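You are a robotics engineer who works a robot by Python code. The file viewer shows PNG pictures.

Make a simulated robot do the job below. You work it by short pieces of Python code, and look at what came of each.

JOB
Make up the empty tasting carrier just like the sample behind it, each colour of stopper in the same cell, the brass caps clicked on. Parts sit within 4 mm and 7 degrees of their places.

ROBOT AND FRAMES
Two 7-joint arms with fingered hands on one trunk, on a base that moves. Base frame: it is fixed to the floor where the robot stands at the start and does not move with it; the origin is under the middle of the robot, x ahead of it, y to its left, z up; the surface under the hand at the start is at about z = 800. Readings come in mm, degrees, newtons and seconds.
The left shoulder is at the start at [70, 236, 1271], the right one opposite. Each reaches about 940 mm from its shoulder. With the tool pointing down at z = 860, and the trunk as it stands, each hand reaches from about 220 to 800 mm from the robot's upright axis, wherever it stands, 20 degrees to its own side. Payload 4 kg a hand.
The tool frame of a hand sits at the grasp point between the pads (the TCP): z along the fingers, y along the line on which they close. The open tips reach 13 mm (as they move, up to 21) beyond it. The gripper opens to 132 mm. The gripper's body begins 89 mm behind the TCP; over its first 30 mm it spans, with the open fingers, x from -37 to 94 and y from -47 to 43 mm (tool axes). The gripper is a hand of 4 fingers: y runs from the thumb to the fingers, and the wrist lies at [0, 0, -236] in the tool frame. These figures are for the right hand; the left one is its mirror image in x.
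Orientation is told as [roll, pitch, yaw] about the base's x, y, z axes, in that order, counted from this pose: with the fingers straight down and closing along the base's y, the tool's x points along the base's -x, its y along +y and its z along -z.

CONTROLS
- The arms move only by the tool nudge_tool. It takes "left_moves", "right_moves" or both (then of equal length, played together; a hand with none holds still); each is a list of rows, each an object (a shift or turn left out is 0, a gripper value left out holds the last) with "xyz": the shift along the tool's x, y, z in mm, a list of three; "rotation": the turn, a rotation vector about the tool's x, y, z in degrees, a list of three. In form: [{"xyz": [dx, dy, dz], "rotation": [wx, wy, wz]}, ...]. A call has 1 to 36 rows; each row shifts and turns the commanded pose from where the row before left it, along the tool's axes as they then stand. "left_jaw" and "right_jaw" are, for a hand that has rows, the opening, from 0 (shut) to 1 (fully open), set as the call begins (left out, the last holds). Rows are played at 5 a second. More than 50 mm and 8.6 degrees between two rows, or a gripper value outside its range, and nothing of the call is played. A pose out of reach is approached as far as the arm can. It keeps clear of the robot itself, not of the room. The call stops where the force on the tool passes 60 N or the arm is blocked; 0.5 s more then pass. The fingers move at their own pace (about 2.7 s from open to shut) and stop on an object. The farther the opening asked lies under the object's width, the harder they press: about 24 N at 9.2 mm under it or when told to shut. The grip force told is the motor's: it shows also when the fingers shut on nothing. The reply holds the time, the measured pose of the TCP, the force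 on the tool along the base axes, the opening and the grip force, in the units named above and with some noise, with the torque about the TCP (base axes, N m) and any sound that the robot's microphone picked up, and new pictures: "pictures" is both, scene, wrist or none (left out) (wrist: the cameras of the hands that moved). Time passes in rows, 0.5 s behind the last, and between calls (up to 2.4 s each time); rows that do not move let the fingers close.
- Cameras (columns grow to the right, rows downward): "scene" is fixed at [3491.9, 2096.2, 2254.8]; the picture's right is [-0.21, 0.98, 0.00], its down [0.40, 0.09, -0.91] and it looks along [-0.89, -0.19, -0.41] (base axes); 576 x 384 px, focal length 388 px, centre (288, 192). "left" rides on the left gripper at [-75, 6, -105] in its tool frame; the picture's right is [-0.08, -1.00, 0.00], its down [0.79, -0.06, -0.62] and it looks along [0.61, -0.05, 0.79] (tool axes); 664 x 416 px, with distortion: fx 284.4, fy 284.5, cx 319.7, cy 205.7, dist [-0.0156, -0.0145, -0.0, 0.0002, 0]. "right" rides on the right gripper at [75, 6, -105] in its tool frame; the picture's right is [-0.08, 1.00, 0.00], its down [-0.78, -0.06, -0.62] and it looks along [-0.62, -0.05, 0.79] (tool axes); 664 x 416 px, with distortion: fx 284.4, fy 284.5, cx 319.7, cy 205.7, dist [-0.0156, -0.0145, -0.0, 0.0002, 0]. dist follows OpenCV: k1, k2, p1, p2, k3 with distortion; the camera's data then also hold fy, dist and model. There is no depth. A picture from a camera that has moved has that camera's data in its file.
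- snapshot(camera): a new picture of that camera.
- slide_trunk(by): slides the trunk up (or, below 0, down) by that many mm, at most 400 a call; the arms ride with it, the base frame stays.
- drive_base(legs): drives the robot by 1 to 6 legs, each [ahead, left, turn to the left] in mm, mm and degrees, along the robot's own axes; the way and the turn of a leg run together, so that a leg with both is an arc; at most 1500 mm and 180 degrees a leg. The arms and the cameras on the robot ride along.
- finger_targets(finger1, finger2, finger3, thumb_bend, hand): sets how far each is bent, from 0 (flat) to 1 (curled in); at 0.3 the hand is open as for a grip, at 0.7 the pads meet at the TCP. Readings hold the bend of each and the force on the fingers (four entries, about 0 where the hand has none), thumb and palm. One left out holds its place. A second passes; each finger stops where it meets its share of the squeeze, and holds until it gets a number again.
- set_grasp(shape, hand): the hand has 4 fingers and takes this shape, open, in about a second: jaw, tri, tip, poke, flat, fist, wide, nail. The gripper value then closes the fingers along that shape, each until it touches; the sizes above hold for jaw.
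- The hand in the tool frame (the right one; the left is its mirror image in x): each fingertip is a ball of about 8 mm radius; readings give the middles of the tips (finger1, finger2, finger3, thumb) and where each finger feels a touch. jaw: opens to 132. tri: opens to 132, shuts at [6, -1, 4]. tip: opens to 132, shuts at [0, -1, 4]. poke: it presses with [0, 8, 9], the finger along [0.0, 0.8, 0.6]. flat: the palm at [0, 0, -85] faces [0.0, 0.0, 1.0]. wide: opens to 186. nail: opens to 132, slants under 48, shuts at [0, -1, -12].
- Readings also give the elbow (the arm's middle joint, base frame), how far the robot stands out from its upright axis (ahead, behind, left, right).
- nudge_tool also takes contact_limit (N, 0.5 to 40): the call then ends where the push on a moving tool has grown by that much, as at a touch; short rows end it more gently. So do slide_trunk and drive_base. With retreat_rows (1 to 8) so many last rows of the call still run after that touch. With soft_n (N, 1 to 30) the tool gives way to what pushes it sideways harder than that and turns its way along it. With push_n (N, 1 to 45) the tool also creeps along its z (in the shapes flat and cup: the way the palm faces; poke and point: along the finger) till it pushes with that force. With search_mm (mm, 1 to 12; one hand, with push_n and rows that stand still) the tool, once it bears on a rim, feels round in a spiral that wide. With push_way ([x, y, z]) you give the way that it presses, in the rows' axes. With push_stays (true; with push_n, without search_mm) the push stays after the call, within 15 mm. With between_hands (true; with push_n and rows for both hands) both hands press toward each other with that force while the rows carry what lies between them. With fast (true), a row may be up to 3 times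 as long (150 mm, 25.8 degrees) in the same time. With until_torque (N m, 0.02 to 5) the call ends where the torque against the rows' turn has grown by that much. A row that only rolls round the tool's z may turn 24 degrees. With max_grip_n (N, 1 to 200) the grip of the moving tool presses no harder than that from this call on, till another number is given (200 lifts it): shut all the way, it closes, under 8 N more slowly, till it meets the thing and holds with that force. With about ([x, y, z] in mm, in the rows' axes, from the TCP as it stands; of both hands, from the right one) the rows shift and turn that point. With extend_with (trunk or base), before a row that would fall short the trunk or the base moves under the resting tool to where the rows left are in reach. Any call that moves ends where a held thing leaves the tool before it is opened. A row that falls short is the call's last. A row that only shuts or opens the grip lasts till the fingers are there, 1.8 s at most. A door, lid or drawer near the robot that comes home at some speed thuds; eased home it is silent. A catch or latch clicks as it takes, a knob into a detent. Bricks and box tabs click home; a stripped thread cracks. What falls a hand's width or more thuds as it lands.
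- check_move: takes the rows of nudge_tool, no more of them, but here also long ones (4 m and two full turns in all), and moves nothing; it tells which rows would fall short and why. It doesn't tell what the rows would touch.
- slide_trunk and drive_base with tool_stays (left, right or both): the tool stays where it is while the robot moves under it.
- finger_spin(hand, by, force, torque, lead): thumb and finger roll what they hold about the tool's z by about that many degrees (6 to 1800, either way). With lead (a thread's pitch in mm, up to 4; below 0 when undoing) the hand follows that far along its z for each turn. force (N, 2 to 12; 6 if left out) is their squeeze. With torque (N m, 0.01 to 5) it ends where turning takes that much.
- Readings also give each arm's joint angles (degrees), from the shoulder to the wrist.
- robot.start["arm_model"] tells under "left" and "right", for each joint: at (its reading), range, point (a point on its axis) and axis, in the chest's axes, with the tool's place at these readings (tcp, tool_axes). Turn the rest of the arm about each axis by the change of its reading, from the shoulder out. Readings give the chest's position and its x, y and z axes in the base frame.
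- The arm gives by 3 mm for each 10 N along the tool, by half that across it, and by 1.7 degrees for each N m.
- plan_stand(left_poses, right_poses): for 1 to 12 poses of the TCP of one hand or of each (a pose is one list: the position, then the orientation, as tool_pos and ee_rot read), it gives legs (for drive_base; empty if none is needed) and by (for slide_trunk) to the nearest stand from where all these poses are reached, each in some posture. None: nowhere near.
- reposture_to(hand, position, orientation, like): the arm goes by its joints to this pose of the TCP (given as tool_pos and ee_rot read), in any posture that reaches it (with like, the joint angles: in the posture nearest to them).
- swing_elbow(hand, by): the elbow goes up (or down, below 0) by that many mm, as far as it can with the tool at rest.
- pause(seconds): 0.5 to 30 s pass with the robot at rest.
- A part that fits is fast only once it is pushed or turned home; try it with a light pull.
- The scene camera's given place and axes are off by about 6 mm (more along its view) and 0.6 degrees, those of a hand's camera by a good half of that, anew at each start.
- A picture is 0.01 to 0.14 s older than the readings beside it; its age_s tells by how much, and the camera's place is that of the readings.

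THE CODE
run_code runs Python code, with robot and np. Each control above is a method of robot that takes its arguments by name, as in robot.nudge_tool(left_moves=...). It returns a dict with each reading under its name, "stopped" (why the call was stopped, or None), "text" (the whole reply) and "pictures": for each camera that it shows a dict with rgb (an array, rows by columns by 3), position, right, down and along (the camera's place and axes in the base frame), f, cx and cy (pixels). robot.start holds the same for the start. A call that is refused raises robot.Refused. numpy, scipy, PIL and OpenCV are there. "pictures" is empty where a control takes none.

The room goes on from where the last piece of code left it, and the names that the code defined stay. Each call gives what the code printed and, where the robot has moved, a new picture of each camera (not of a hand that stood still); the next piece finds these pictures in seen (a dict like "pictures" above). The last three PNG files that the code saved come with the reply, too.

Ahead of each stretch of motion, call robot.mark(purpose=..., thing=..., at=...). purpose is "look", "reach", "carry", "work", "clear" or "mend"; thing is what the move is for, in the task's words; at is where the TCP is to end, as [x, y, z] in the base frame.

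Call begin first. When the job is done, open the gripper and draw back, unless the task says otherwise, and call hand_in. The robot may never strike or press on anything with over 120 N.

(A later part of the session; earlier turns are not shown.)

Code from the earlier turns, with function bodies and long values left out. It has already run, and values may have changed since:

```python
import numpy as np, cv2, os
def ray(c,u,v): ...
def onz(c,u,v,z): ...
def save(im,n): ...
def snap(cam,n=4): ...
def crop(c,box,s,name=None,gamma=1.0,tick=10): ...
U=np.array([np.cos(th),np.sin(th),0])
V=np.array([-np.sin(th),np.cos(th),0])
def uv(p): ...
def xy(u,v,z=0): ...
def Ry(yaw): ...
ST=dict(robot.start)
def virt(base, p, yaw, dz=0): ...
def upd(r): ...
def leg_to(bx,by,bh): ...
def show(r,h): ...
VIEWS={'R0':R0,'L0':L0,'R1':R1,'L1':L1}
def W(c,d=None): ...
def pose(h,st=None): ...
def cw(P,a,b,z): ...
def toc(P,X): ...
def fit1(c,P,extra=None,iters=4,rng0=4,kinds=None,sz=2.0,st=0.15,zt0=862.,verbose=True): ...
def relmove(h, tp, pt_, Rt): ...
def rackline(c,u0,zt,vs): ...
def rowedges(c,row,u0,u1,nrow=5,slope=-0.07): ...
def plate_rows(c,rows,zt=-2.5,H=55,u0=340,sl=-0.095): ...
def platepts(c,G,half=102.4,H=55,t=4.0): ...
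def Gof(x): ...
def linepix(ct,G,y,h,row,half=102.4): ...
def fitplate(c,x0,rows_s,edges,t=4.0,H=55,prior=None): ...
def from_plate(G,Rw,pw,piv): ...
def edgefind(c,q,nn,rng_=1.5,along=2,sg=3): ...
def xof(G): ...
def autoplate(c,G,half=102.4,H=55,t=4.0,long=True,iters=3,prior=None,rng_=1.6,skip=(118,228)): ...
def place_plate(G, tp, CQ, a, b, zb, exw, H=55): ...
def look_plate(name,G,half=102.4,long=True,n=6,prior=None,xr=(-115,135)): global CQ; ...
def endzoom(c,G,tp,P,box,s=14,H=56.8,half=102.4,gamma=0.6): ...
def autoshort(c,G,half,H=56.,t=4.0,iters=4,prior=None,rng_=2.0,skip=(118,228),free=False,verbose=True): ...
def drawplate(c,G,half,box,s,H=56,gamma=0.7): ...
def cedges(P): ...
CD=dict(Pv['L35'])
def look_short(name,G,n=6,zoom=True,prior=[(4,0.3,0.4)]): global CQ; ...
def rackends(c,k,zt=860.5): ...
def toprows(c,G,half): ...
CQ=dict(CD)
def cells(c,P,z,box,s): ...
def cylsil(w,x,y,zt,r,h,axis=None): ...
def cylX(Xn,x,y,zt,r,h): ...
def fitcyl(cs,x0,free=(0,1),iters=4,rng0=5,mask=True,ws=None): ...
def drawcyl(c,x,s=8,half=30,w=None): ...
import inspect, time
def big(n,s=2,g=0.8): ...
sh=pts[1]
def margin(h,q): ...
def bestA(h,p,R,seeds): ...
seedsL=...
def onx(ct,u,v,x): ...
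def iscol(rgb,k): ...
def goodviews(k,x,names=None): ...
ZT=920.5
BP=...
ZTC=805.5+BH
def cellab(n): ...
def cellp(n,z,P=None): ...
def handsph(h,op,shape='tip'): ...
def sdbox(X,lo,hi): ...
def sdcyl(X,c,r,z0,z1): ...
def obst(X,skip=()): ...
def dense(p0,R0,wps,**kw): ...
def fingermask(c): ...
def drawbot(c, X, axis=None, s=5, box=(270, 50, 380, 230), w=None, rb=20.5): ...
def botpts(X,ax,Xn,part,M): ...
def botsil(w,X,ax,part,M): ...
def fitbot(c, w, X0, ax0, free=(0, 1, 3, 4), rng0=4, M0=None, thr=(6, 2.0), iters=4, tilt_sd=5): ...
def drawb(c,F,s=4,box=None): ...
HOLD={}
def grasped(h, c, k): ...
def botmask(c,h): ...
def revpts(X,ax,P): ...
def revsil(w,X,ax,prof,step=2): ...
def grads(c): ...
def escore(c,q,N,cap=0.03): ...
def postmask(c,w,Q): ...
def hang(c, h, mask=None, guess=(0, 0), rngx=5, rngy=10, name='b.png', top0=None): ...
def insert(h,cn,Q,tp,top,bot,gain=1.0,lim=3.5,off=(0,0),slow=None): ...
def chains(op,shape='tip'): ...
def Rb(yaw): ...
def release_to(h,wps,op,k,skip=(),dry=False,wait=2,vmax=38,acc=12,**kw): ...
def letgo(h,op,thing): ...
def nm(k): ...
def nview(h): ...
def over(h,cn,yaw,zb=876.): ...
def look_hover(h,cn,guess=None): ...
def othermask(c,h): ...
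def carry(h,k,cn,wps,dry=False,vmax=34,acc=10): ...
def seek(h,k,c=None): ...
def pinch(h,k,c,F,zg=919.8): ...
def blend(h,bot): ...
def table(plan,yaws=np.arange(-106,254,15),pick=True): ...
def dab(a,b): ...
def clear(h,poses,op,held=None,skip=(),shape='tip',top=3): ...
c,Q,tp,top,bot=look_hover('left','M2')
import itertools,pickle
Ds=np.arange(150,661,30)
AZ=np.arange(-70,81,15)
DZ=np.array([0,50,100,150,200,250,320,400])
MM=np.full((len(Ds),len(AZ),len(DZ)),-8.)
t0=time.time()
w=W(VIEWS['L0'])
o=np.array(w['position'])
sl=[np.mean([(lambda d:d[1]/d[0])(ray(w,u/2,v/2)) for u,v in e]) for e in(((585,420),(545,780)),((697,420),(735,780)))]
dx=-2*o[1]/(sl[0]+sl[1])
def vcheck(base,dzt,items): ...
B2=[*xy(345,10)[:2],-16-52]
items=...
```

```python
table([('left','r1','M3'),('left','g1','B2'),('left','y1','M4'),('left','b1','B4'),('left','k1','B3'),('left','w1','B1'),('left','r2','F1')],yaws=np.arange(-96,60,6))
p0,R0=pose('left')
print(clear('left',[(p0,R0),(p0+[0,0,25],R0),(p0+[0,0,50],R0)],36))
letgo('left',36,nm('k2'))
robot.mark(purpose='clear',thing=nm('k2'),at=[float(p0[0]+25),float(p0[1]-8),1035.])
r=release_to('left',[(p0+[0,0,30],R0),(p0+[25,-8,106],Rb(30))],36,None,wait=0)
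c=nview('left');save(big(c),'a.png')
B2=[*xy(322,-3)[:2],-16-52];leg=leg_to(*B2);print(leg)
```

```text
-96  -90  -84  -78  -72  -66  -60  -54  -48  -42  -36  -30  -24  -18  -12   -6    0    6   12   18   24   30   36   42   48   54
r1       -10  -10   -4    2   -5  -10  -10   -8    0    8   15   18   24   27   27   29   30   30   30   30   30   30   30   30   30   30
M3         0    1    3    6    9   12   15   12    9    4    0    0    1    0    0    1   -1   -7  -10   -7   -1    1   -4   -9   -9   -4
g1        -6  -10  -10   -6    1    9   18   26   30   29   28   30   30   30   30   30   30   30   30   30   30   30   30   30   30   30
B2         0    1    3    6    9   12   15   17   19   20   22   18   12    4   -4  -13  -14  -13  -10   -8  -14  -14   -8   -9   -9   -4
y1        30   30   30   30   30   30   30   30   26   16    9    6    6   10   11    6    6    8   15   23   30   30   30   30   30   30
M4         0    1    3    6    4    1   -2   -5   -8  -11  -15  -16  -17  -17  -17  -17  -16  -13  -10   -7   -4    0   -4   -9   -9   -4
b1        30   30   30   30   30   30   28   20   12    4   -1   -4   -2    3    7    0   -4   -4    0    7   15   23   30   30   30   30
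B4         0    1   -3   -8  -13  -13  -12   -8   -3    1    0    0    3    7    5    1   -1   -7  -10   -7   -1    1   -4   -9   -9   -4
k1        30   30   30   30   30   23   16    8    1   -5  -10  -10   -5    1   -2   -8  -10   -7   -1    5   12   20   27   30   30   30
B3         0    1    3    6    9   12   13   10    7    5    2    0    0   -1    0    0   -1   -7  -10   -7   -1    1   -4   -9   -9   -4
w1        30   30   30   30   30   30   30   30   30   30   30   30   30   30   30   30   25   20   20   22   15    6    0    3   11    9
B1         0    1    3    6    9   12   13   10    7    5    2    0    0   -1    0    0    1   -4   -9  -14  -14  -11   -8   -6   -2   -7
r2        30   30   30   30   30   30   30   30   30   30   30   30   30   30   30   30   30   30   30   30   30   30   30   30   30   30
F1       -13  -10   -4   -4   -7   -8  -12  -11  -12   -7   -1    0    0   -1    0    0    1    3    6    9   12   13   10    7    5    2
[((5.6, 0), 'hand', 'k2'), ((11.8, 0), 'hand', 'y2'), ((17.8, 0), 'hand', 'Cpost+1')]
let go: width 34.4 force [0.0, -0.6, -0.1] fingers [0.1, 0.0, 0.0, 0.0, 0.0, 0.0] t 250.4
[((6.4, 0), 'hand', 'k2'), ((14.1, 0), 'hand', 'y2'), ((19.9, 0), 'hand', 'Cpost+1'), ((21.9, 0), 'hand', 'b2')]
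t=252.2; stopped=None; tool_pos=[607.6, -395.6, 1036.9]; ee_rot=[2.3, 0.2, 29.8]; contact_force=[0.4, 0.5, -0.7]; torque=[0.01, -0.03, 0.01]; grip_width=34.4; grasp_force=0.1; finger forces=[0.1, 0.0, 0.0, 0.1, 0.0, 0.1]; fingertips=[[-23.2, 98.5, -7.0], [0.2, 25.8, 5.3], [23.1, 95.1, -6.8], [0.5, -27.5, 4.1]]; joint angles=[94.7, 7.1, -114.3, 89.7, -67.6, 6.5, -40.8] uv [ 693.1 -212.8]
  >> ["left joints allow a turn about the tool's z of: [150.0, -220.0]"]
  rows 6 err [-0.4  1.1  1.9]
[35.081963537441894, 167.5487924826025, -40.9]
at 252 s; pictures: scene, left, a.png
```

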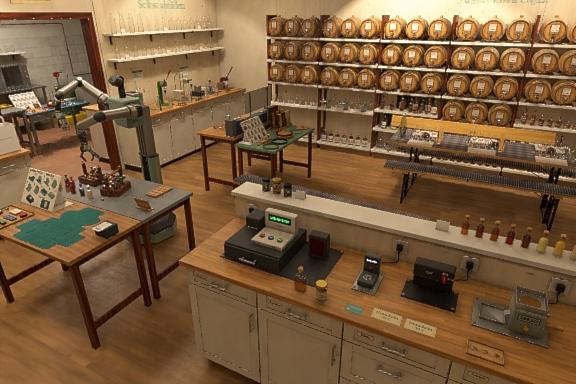

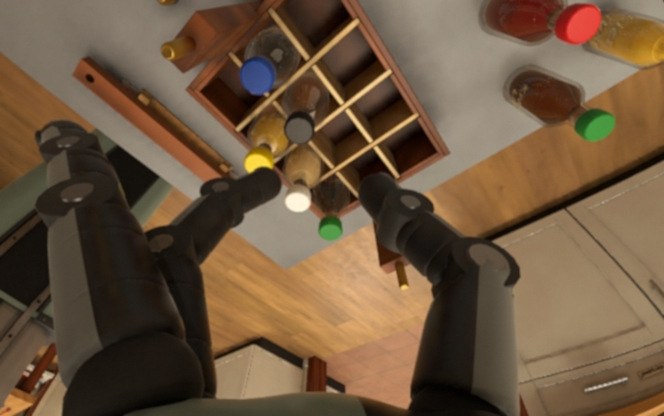

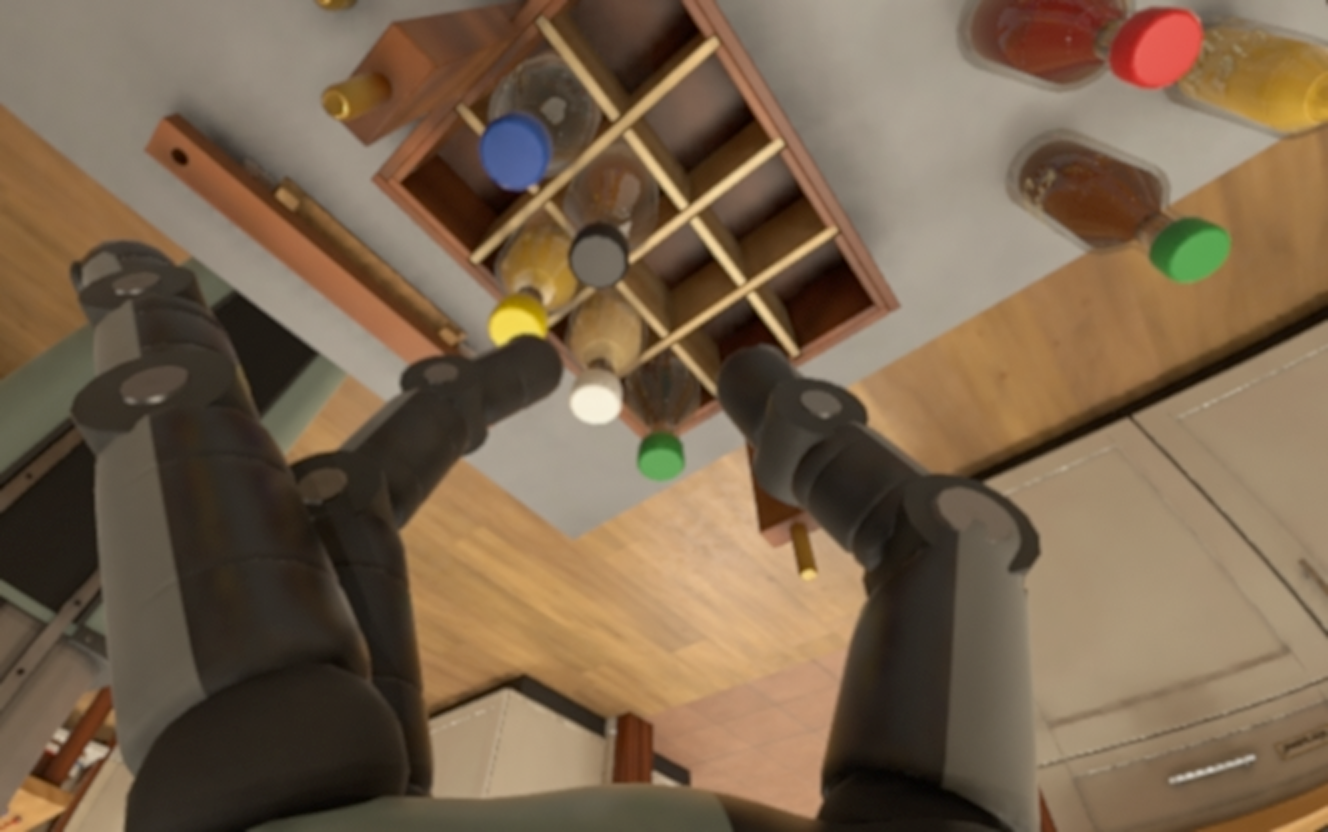

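```python
robot.mark(purpose='reach',thing=nm('r1'),at=[*[float(x) for x in BP['r1'][:2]],920.])
r=upd(robot.drive_base(legs=[leg]));show(r,'left');print(r['robot x, y, heading'],uv(r['robot x, y, heading']),r['chest position'],r['right_tool_pos'])
c=nview('left');save(big(c),'a.png')
Q,w,D,tp=fit1(c,CQ,zt0=CD['zt'],extra=othermask(c,'none'))
for k in('r1','g1','y1','k1','r2'):
    try: print(k,BP[k],fitcyl([c],[*BP[k],12.1,11.3]))
    except Exception as e: print(k,'not seen')
```

```text
t=254.9; stopped=None; tool_pos=[501.8, -546.9, 1034.7]; ee_rot=[2.1, 0.0, -10.9]; contact_force=[0.4, -0.3, 0.1]; torque=[0.01, 0.01, 0.04]; grip_width=34.4; grasp_force=0.2; finger forces=[0.0, 0.0, 0.0, 0.0, 0.1, 0.0]; fingertips=[[-23.3, 101.2, -11.6], [0.2, 25.8, 5.3], [23.1, 95.1, -6.8], [0.5, -27.5, 4.1]]; joint angles=[94.7, 7.2, -114.3, 90.0, -67.5, 6.0, -40.6] uv [ 633.11 -387.4 ]
[305.2, -94.2, -67.7] [319.34  -6.43] [309.4, -97.9, 1446.1] [115.7, -701.6, 1265.3]
carrier [ 577.55 -412.81  -16.35] zt 864.08 tilt [ 0.11 -0.05] n 180 rms 0.33
r1 not seen
g1 not seen
y1 not seen
k1 not seen
r2 not seen
at 255 s; pictures: scene, right, left, a.png
```

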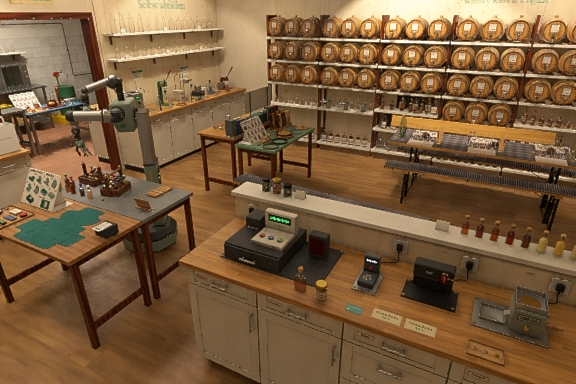

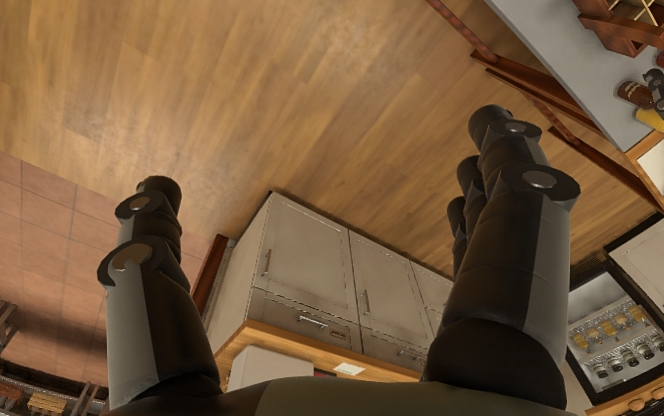

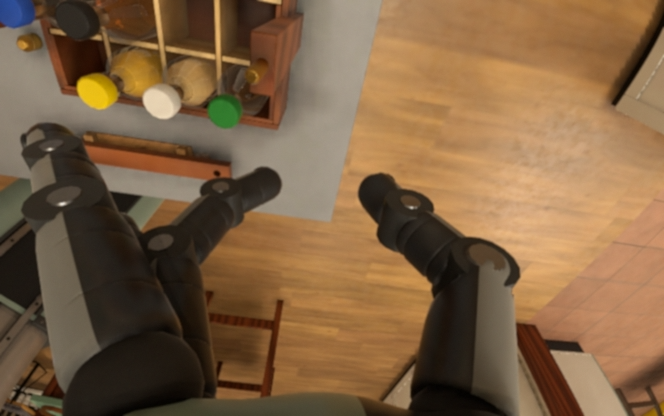

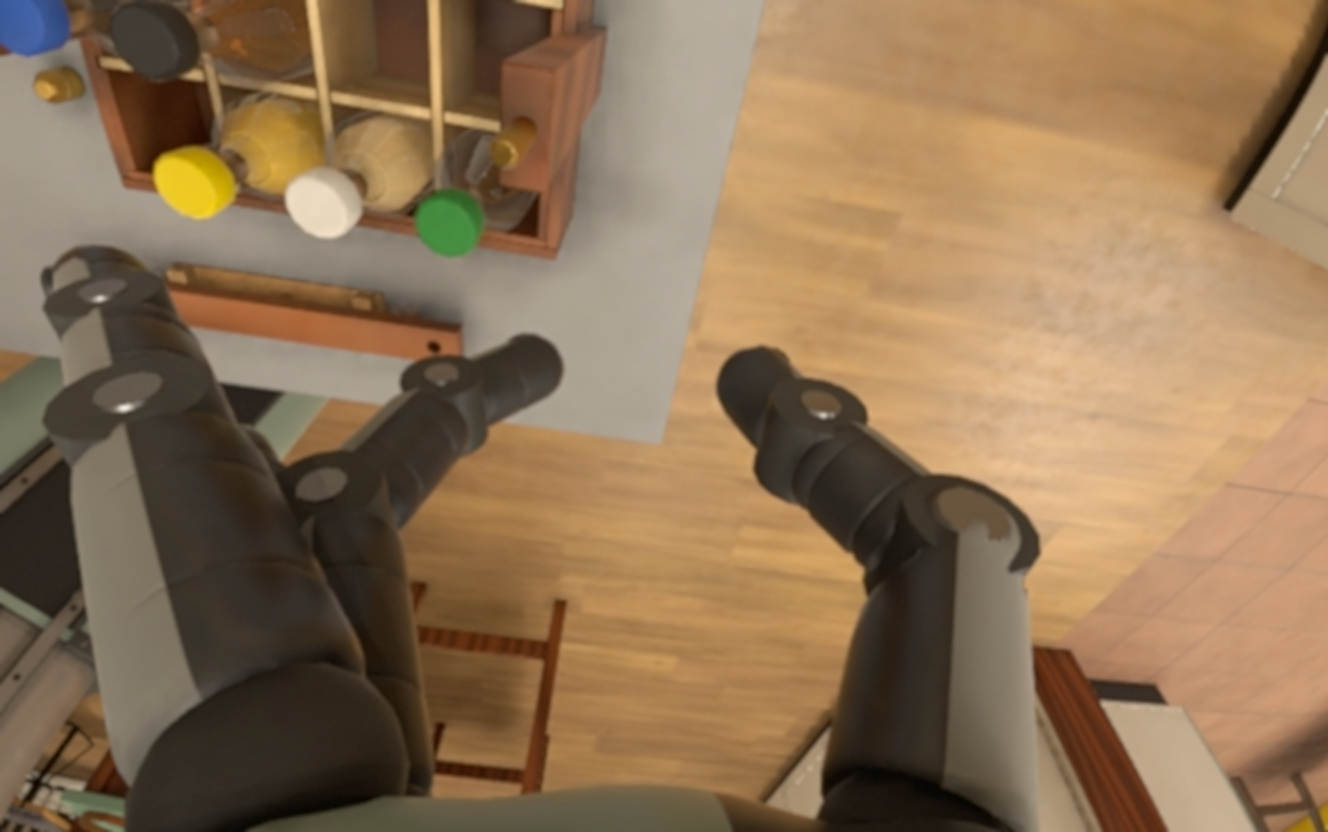

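```python
sc=snap('scene',4)
save(crop(sc,(0,150,150,240),8,None,0.8),'a.png')
save(crop(VIEWS['R0'],(170,240,450,416),4,None,1.0),'b.png')
save(np.hstack([crop(VIEWS['L61'],(420,60,664,416),3,None,1.0,20),crop(VIEWS['L56'],(420,0,664,356),3,None,1.0,20)]),'c.png')
```

```text
at 255 s; pictures: a.png, b.png, c.png
```

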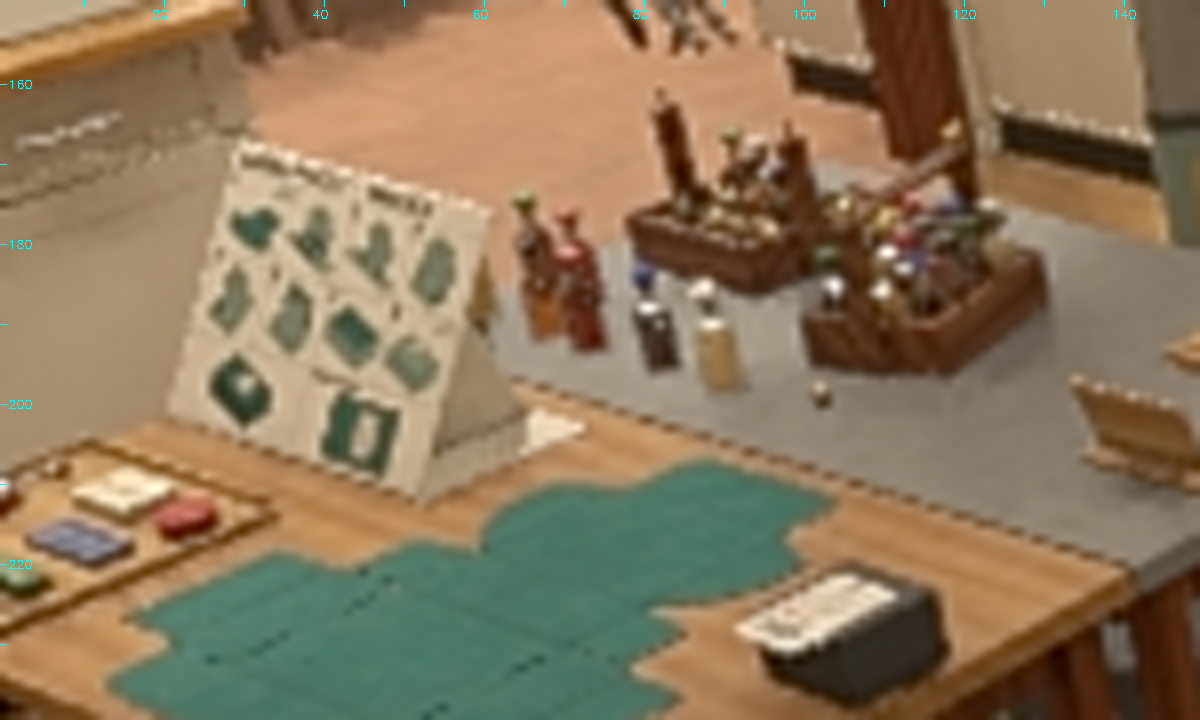

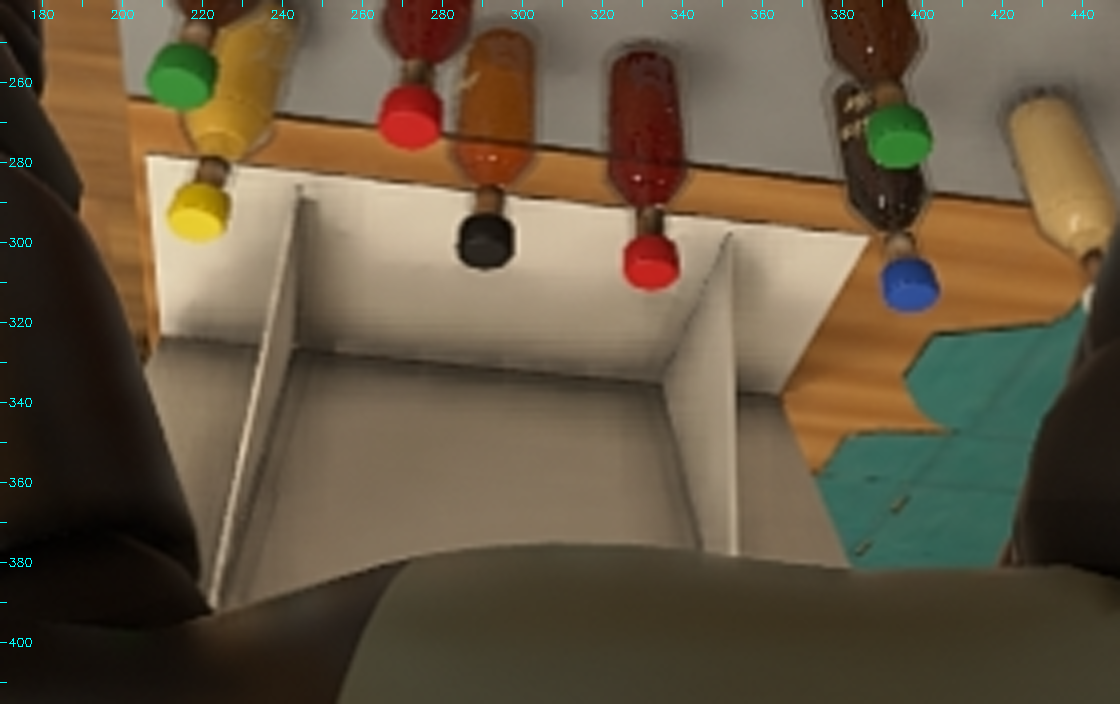

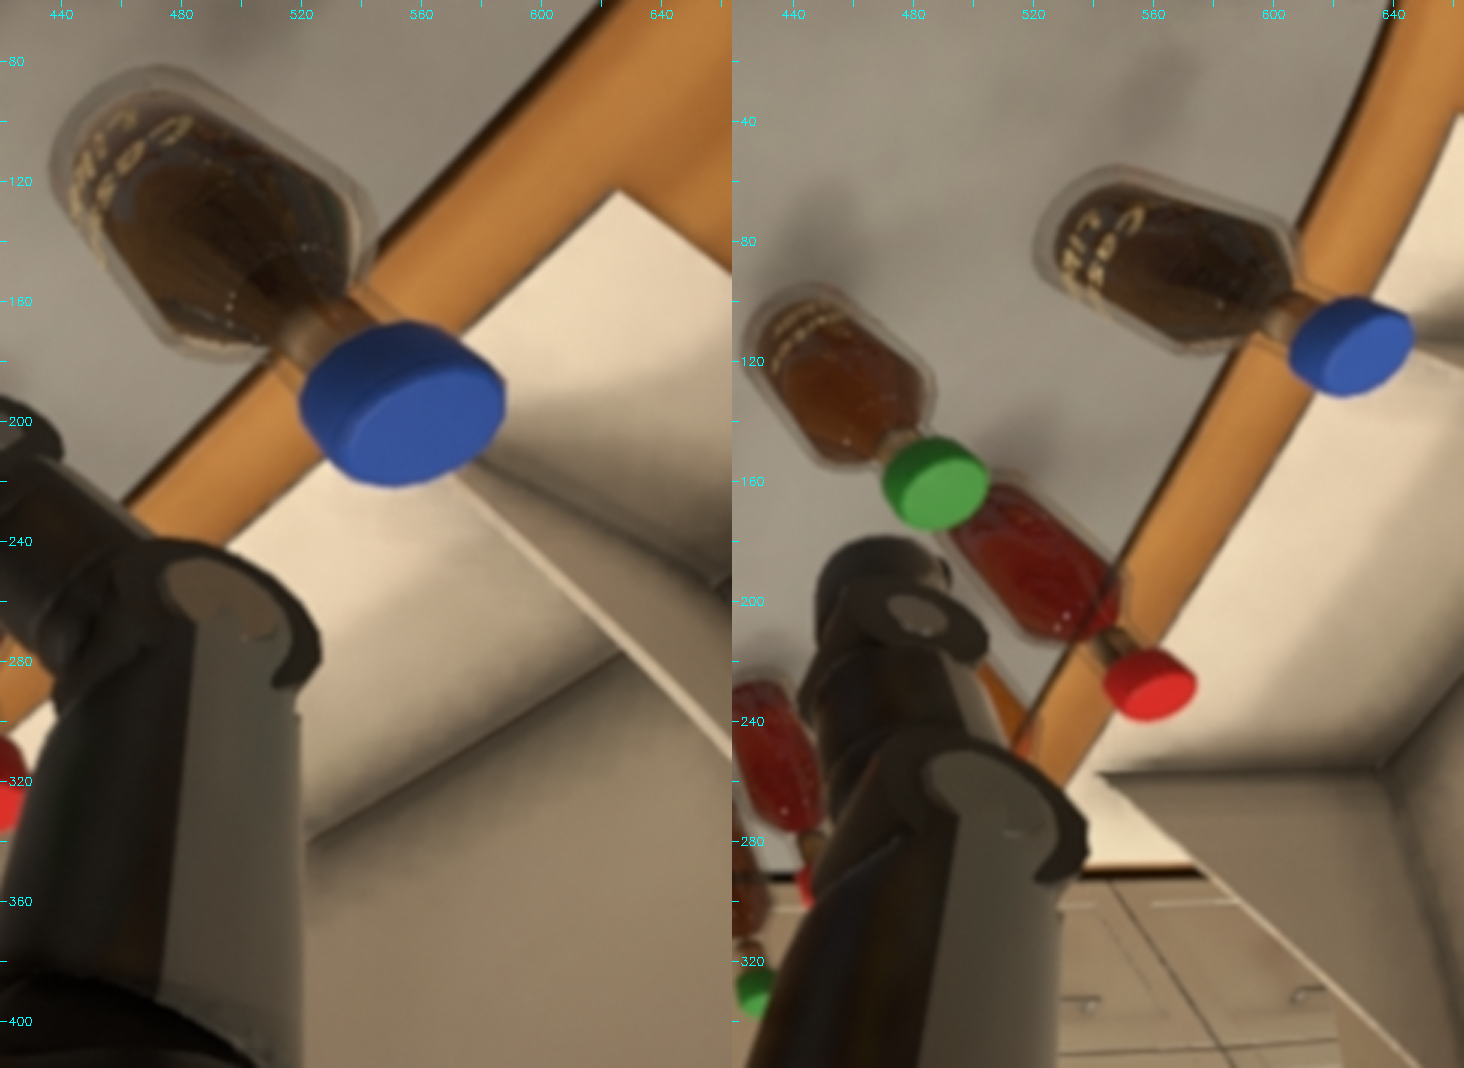

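```python
def uvz(p): return np.r_[uv(p),p[2]].round(0)
w=W(VIEWS['R0'])
for n,(u,v) in dict(plateR=(206,278.5),plateL=(386.5,298.5),strutR=(244.5,286),strutL=(352,297.5),backR=(209.5,323),backL=(364.5,338)).items(): print(n,uvz(onz(w,u,v,801)))
vR=uvz(onz(w,244.5,286,801))[1];vL=uvz(onz(w,352,297.5,801))[1]
def onv(w,u,v,vv):
    d=ray(w,u,v);p=np.array(w['position']);return p+d*(vv-p@V)/(d@V)
print('strutR edge',uvz(onv(W(VIEWS['L56']),649,356,vR)),uvz(onv(W(VIEWS['L56']),600,313,vR)),uvz(onv(W(VIEWS['L56']),543,258,vR)))
print('strutL edge',uvz(onv(W(VIEWS['L61']),663,309,vL)),uvz(onv(W(VIEWS['L61']),575,222,vL)))
print('scene: top',uvz(onv(sc,60.5,176,-70)),'foot',uvz(onz(sc,52,211.5,801)),'plate',uvz(onz(sc,72.5,203,801)))
print('w1',uvz(onz(sc,87.5,185,ZT)),'b1',uvz(onz(sc,80,183,ZT)),uvz(BP['b1']),uvz(BP['w1']))
print(onz(W(VIEWS['R0']),432,268,812))
```

```text
plateR [1067. -417.  801.]
plateL [1057.    0.  801.]
strutR [1076. -332.  801.]
strutL [1069.  -81.  801.]
backR [1257. -416.  801.]
backL [1249.    6.  801.]
strutR edge [1122. -332.  976.] [1096. -332.  909.] [1073. -332.  804.]
strutL edge [1105.  -81.  910.] [1083.  -81.  823.]
scene: top [1036.  -70. 1051.] foot [1194.  -41.  801.] plate [1014.  -37.  801.]
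w1 [869.   1. 920.] b1 [870. -96. 920.] [932. -46. 920.] [927.  50. 920.]
[ 897.29 -207.11  812.  ]
at 255 s; pictures: none, as the robot has not moved
```

```python
_ob=obst
def obst(X,skip=()):
    o=_ob(X,skip);o['easel']=sdbox(np.c_[X@U,X@V,X[:,2]],(1088,-425,800),(1260,12,1110));return o
BP['w1'][:2]=(907,-207.5);BP['r2'][:2]=(855.6,-415.7);BP['b1'][:2]=(883.5,-301.5)
p0,R0=pose('left');g=BP['r1']
wps=[(cw(CQ,60,-118,1030),Rb(-14)),(np.r_[g[:2]+[-40,-6],992],Rb(-20)),(np.r_[g[:2],950],Rb(-22)),(np.r_[g[:2],921.5],Rb(-22))]
r=release_to('left',wps,42,'r1',wait=0)
c,F=seek('left','r1')
```

```text
[((7.9, 25), 'hand', 'r1'), ((28.0, 25), 'hand', 'g1'), ((28.1, 25), 'hand', 'r2'), ((29.4, 3), 'hand', 'Cpost-1')]
t=257.7; stopped=None; tool_pos=[752.3, -500.8, 920.6]; ee_rot=[2.2, 0.0, -21.7]; contact_force=[0.3, -0.1, -0.2]; torque=[0.01, 0.04, 0.02]; grip_width=39.6; grasp_force=0.0; finger forces=[0.0, 0.1, 0.0, 0.1, 0.0, 0.0]; fingertips=[[-23.3, 101.2, -11.6], [0.0, 28.6, 6.0], [23.1, 95.1, -6.8], [0.2, -29.6, 4.0]]; joint angles=[86.2, 31.1, -126.1, 80.5, -53.9, 2.8, -82.8] uv [ 861.2  -274.04]
  >> ["left joints allow a turn about the tool's z of: [100.0, -270.0]"]
  rows 11 err [ 0.8  0.5 -0.9]
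L72 bottle [ 749.9 -499.7  920.5] [60, 57] 0.35 tcp [ 751.5 -499.6  920.6] in tool [ 1.4 -0.6  0.1]
at 258 s; pictures: scene, left, a.png
```

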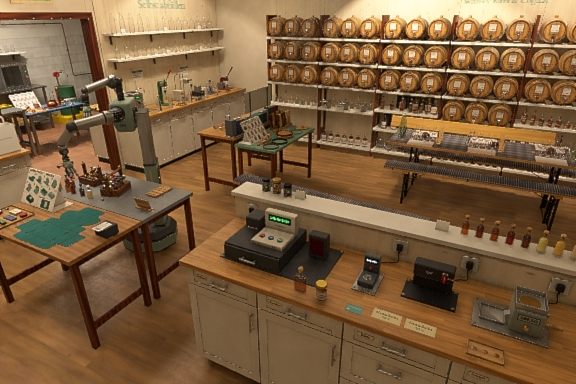

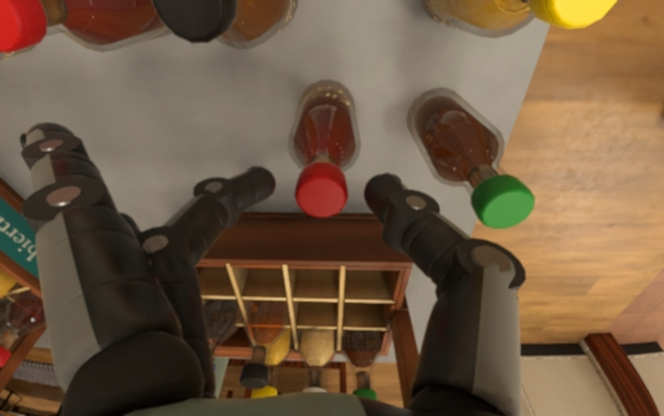

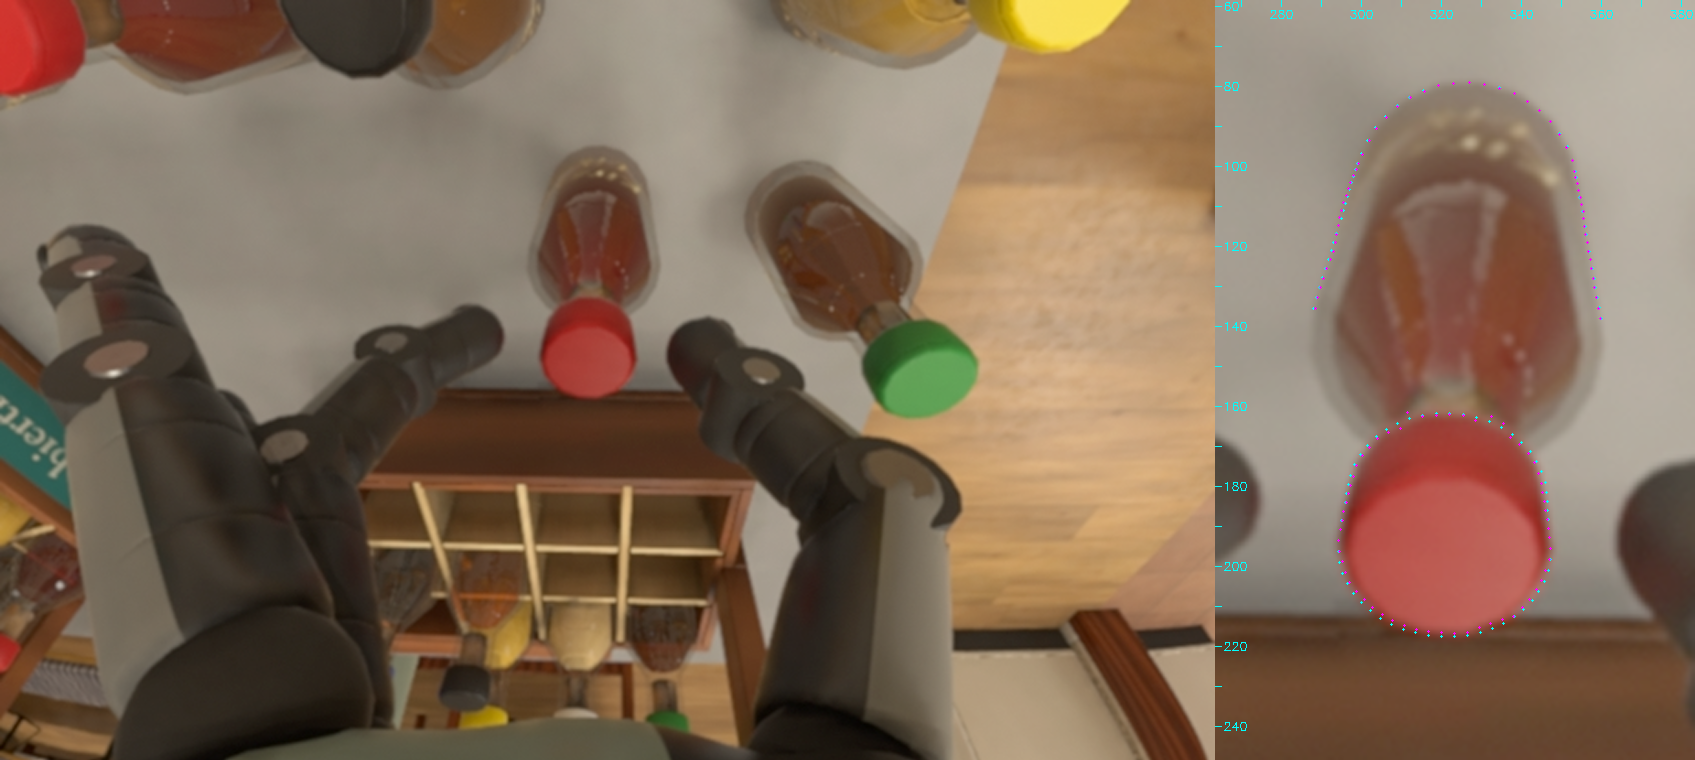

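```python
print('g1',fitcyl([c],[*BP['g1'],12.1,11.3]))
r=pinch('left','r1',c,F)
p0,R0=pose('left');pe,Re=over('left','M3',-60,880);pe=pe+dab(3,-2)
wps=[(p0+[0,0,25],R0),(cw(CQ,172,-36,985),Rb(-30)),(cw(CQ,115,-33,1012),Rb(-44)),(cw(CQ,45,-30,1012),Rb(-57)),(pe,Re)]
r=carry('left','r1','M3',wps,vmax=30)
c,Q,tp,top,bot=look_hover('left','M3')
print(toc(Q,tp[0]+tp[1]@top),toc(Q,tp[0]+tp[1]@bot),cellab('M3'),HOLD['left'])
```

```text
g1 (array([ 720.07, -579.89,  920.5 ,   12.1 ,   11.3 ]), [65], 0.43)
pinch shift [1.4 0.4 0.8] width 16.0 grip 9.5 [0.0, 9.6, 0.0, 0.1, 9.6, 0.0] touch [None, [0.7, 9.4, 5.1], None, [0.2, -11.0, 4.1]] force [1.1, -0.1, -0.1]
[((8.7, 20), 'load', 'k2'), ((9.7, 20), 'load', 'w2'), ((17.0, 20), 'load', 'Cbox'), ((28.4, 20), 'load', 'g2'), ((31.1, 20), 'load', 'y2')]
over M3 [572.9, -439.8, 1002.6] [2.4, 0.1, -59.6] force [0.0, 0.2, -3.0] width 16.0 [0.0, 9.0, 0.1, 0.0, 9.1, 0.0] None t 262.2
carrier [ 578.51 -411.9   -16.47] zt 862.91 tilt [0.08 0.02] n 376 rms 0.54
hang: top [ 0.3 -0.9 -0.7] bot [ -0.4  -6.4 122.1] scores 0.79 0.64 n 185
[   2.97  -28.75 1002.58] [  3.11 -29.45 879.59] (0.0, -25.3) {'k': 'r1', 'top': array([ 0.  , -1.  , -0.73]), 'bot': array([  0.13,  -5.72, 122.18])}
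at 262 s; pictures: scene, left, a.png
```

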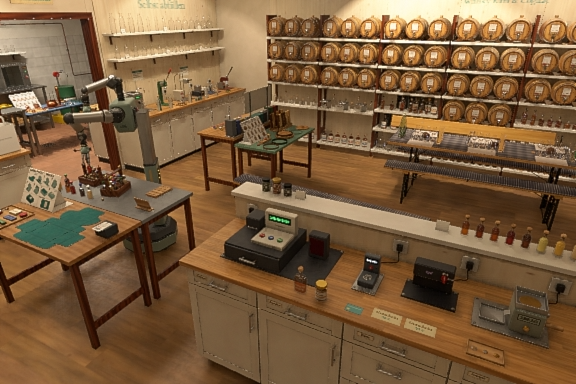

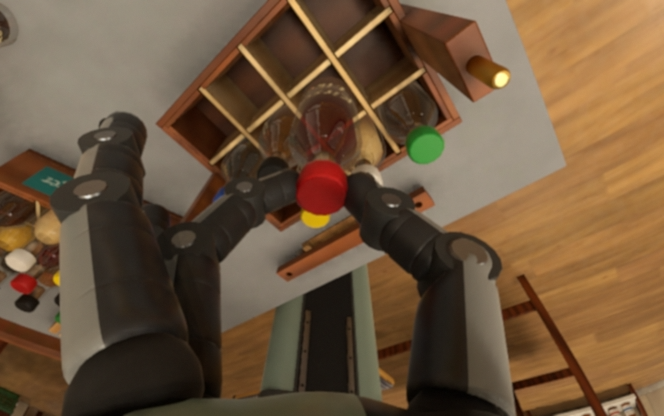

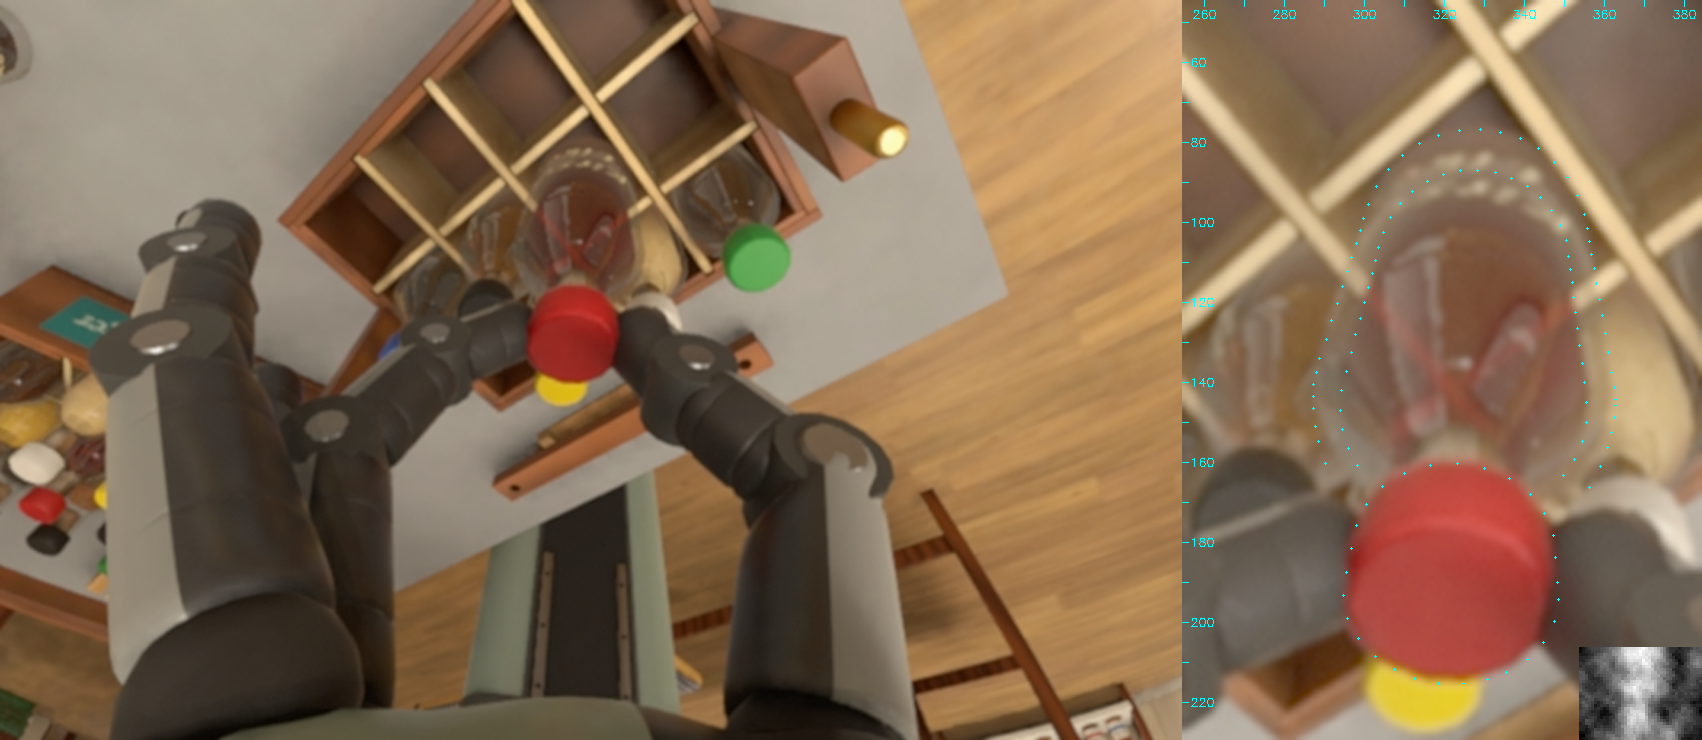

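```python
b=blend('left',bot);b[1]=-6.0
r=insert('left','M3',Q,tp,top,b)
```

```text
top [   3.   -28.7 1002.6] bot [  3.2 -29.  879.6] cell [  0.  -25.3] turn [ 0.1  0.1 -0. ]
t=267.0; stopped=stopped in row 20 (left hand): the force on the tool changed by as much as was asked; the commanded pose now lies on the row's line, as far along as the tool got; tool_pos=[571.3, -436.3, 927.6]; ee_rot=[2.4, 0.1, -59.6]; contact_force=[-0.4, -0.8, -0.5]; torque=[0.02, 0.01, 0.04]; grip_width=16.1; grasp_force=9.8; finger forces=[0.1, 9.6, 0.1, 0.0, 9.9, 0.1]; fingertips=[[-23.6, 81.3, 3.3], [0.3, 14.9, 5.1], [23.5, 82.3, 1.9], [-0.3, -18.4, 2.6]]; joint angles=[84.8, 20.7, -123.8, 104.4, -58.6, -13.2, -90.2] uv [ 669.43 -261.93]
  >> ["left joints allow a turn about the tool's z of: [90.0, -270.0]", "stopped in row 20 (left hand): the force on the tool changed by as much as was asked; the commanded pose now lies on the row's line, as far along as the tool got"]
rows 20 foot above floor -0.1 [None, [-0.1, 10.0, 4.0], None, [0.5, -11.3, 3.4]]
at 267 s; pictures: scene, left
```

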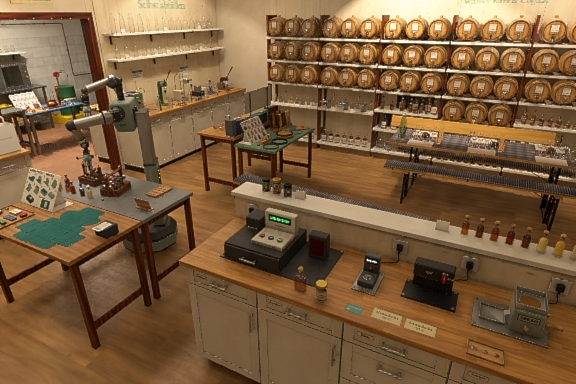

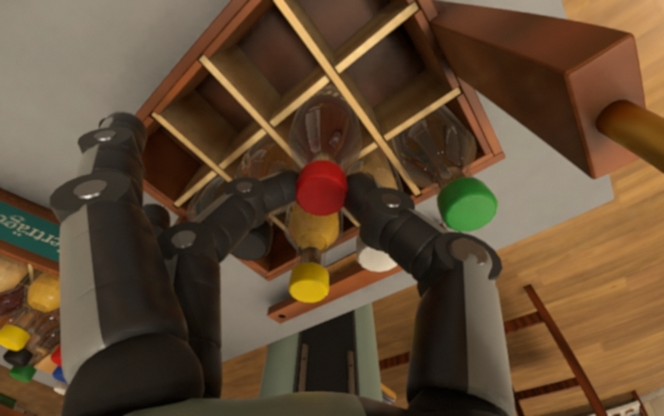

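```python
BP['r1']=cellp('M3',ZTC);BP['g1'][:2]=(720.7,-580.6)
p0,R0=pose('left');g=BP['g1']
wps=[(p0+[0,0,22],R0),(cw(CQ,40,-38,972),Rb(-56)),(cw(CQ,120,-85,975),Rb(-50)),(np.r_[g[:2]+[-12,10],960],Rb(-46)),(np.r_[g[:2],942],Rb(-46)),(np.r_[g[:2],921.5],Rb(-46))]
release_to('left',wps,41,'g1',dry=True)
letgo('left',41,nm('r1'))
robot.mark(purpose='reach',thing=nm('g1'),at=[*g[:2],920.])
r=release_to('left',wps,41,'g1',wait=0,vmax=32)
c,F=seek('left','g1')
```

```text
[((7.4, 22), 'hand', 'g1'), ((9.4, 0), 'hand', 'r1'), ((15.8, 0), 'hand', 'w2'), ((16.1, 0), 'hand', 'k2')]
rows 12
let go: width 39.9 force [-0.7, -0.3, -0.1] fingers [0.0, 0.0, 0.0, 0.1, 0.1, 0.0] t 268.7
[((7.4, 22), 'hand', 'g1'), ((9.2, 0), 'hand', 'r1'), ((15.2, 0), 'hand', 'w2'), ((15.4, 0), 'hand', 'k2')]
t=271.3; stopped=None; tool_pos=[719.7, -582.8, 922.8]; ee_rot=[2.4, 0.1, -46.5]; contact_force=[-0.5, 0.3, 1.1]; torque=[0.01, 0.01, -0.02]; grip_width=39.9; grasp_force=0.0; finger forces=[0.0, 0.0, 0.1, 0.1, 0.1, 0.0]; fingertips=[[-23.4, 102.7, -12.1], [-0.8, 29.4, 5.7], [23.3, 100.3, -9.4], [-0.2, -29.9, 3.7]]; joint angles=[83.1, 16.7, -124.0, 61.1, -56.9, 9.6, -109.6] uv [ 852.46 -361.85]
  >> ["left joints allow a turn about the tool's z of: [70.0, -310.0]"]
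  rows 11 err [-1.  -2.2  1.3]
L74 bottle [ 719.1 -579.6  919.6] [58, 56] 0.38 tcp [ 718.1 -582.3  921.1] in tool [1.3 2.5 1.5]
at 271 s; pictures: scene, left, a.png
```

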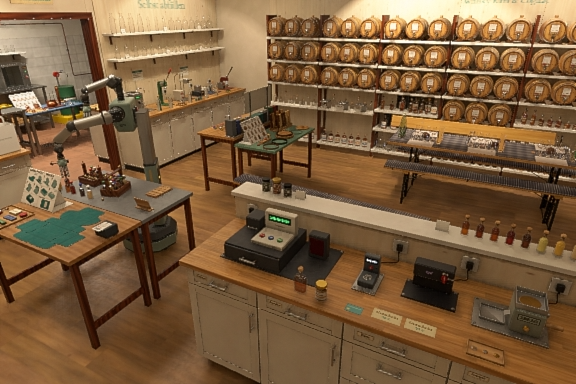

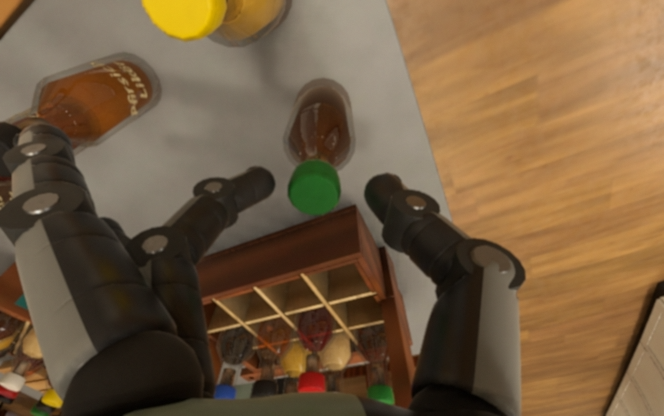

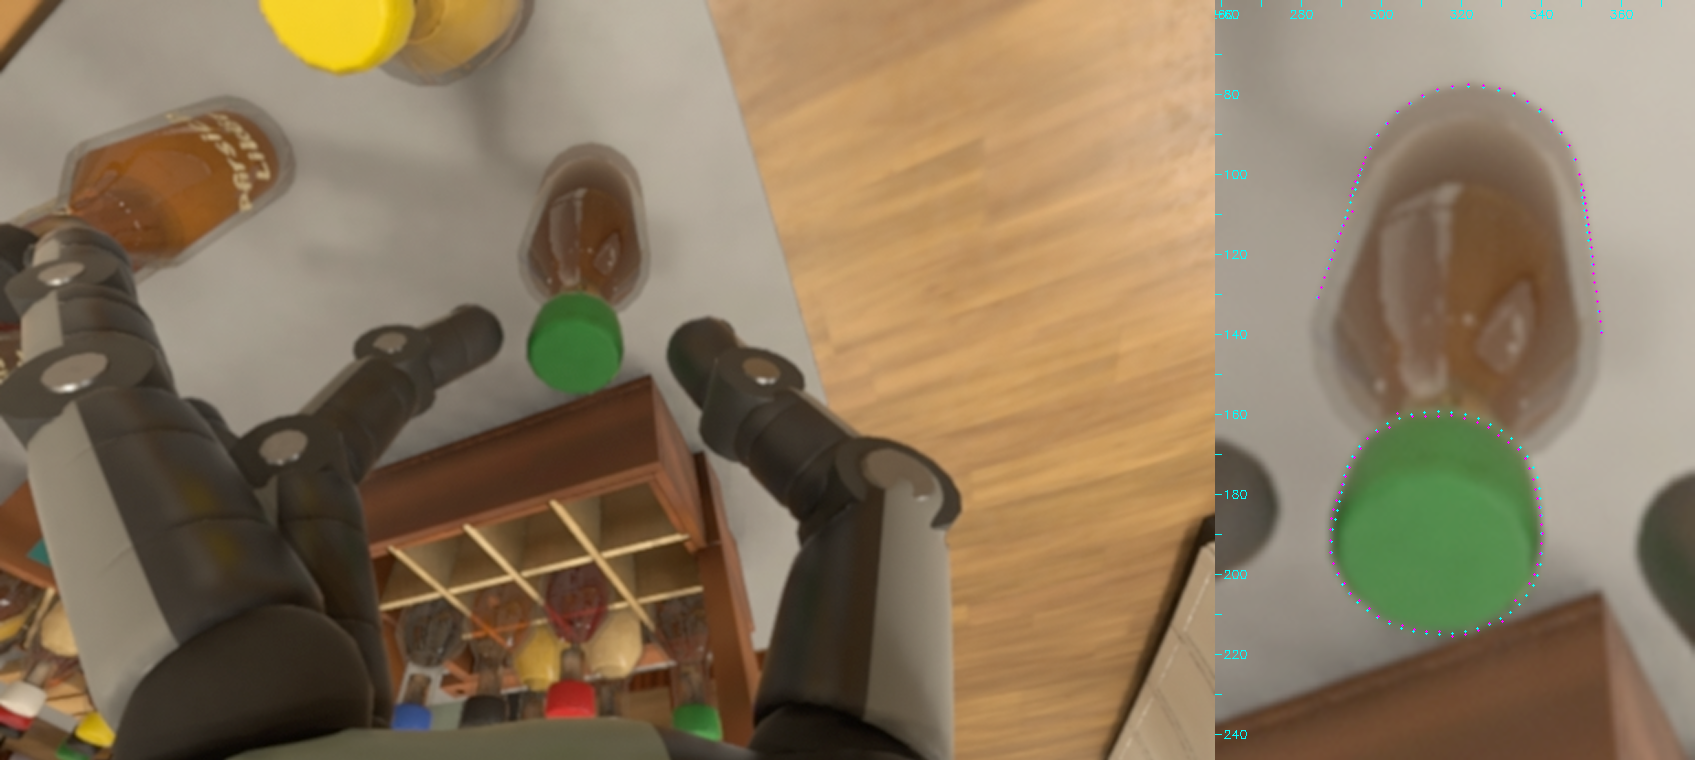

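```python
print('y1',fitcyl([c],[*BP['y1'],12.1,11.3]))
r=pinch('left','g1',c,F)
p0,R0=pose('left');pe,Re=over('left','B2',-44,878);pe=pe+dab(2,0)
wps=[(p0+[0,0,25],R0),(cw(CQ,160,-88,985),Rb(-46)),(cw(CQ,105,-18,1010),Re),(pe+dab(14,-9)+[0,0,7],Re),(pe,Re)]
r=carry('left','g1','B2',wps,vmax=30)
c,Q,tp,top,bot=look_hover('left','B2')
print(toc(Q,tp[0]+tp[1]@top),toc(Q,tp[0]+tp[1]@bot),cellab('B2'),HOLD['left'])
```

```text
y1 (array([ 804.13, -600.31,  920.5 ,   12.1 ,   11.3 ]), [13], 0.62)
pinch shift [1.3 3.5 2.1] width 17.5 grip 9.5 [0.0, 8.7, 0.0, 0.0, 9.0, 0.0] touch [None, [-1.1, 10.2, 5.1], None, [-0.1, -11.2, 2.7]] force [0.0, 0.1, -0.3]
[((8.8, 20), 'load', 'k2'), ((15.0, 20), 'load', 'Cbox'), ((29.1, 20), 'load', 'r1'), ((29.2, 20), 'load', 'b2'), ((34.7, 0), 'hand', 'k1')]
over B2 [636.5, -401.2, 1000.0] [2.1, 0.0, -43.6] force [-0.1, -0.2, -1.8] width 17.5 [0.0, 9.0, 0.1, 0.0, 9.1, 0.0] None t 275.8
carrier [ 577.25 -412.44  -16.53] zt 862.84 tilt [-0.03  0.02] n 488 rms 0.46
hang: top [ 0.1 -0.9 -0.6] bot [  1.4  -7.  122.2] scores 0.71 0.65 n 187
[  52.07   25.62 1000.69] [ 50.53  24.72 877.71] (50.6, 25.3) {'k': 'g1', 'top': array([ 0. , -1. , -0.6]), 'bot': array([  0.12,  -5.89, 122.3 ])}
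at 276 s; pictures: scene, left, a.png
```

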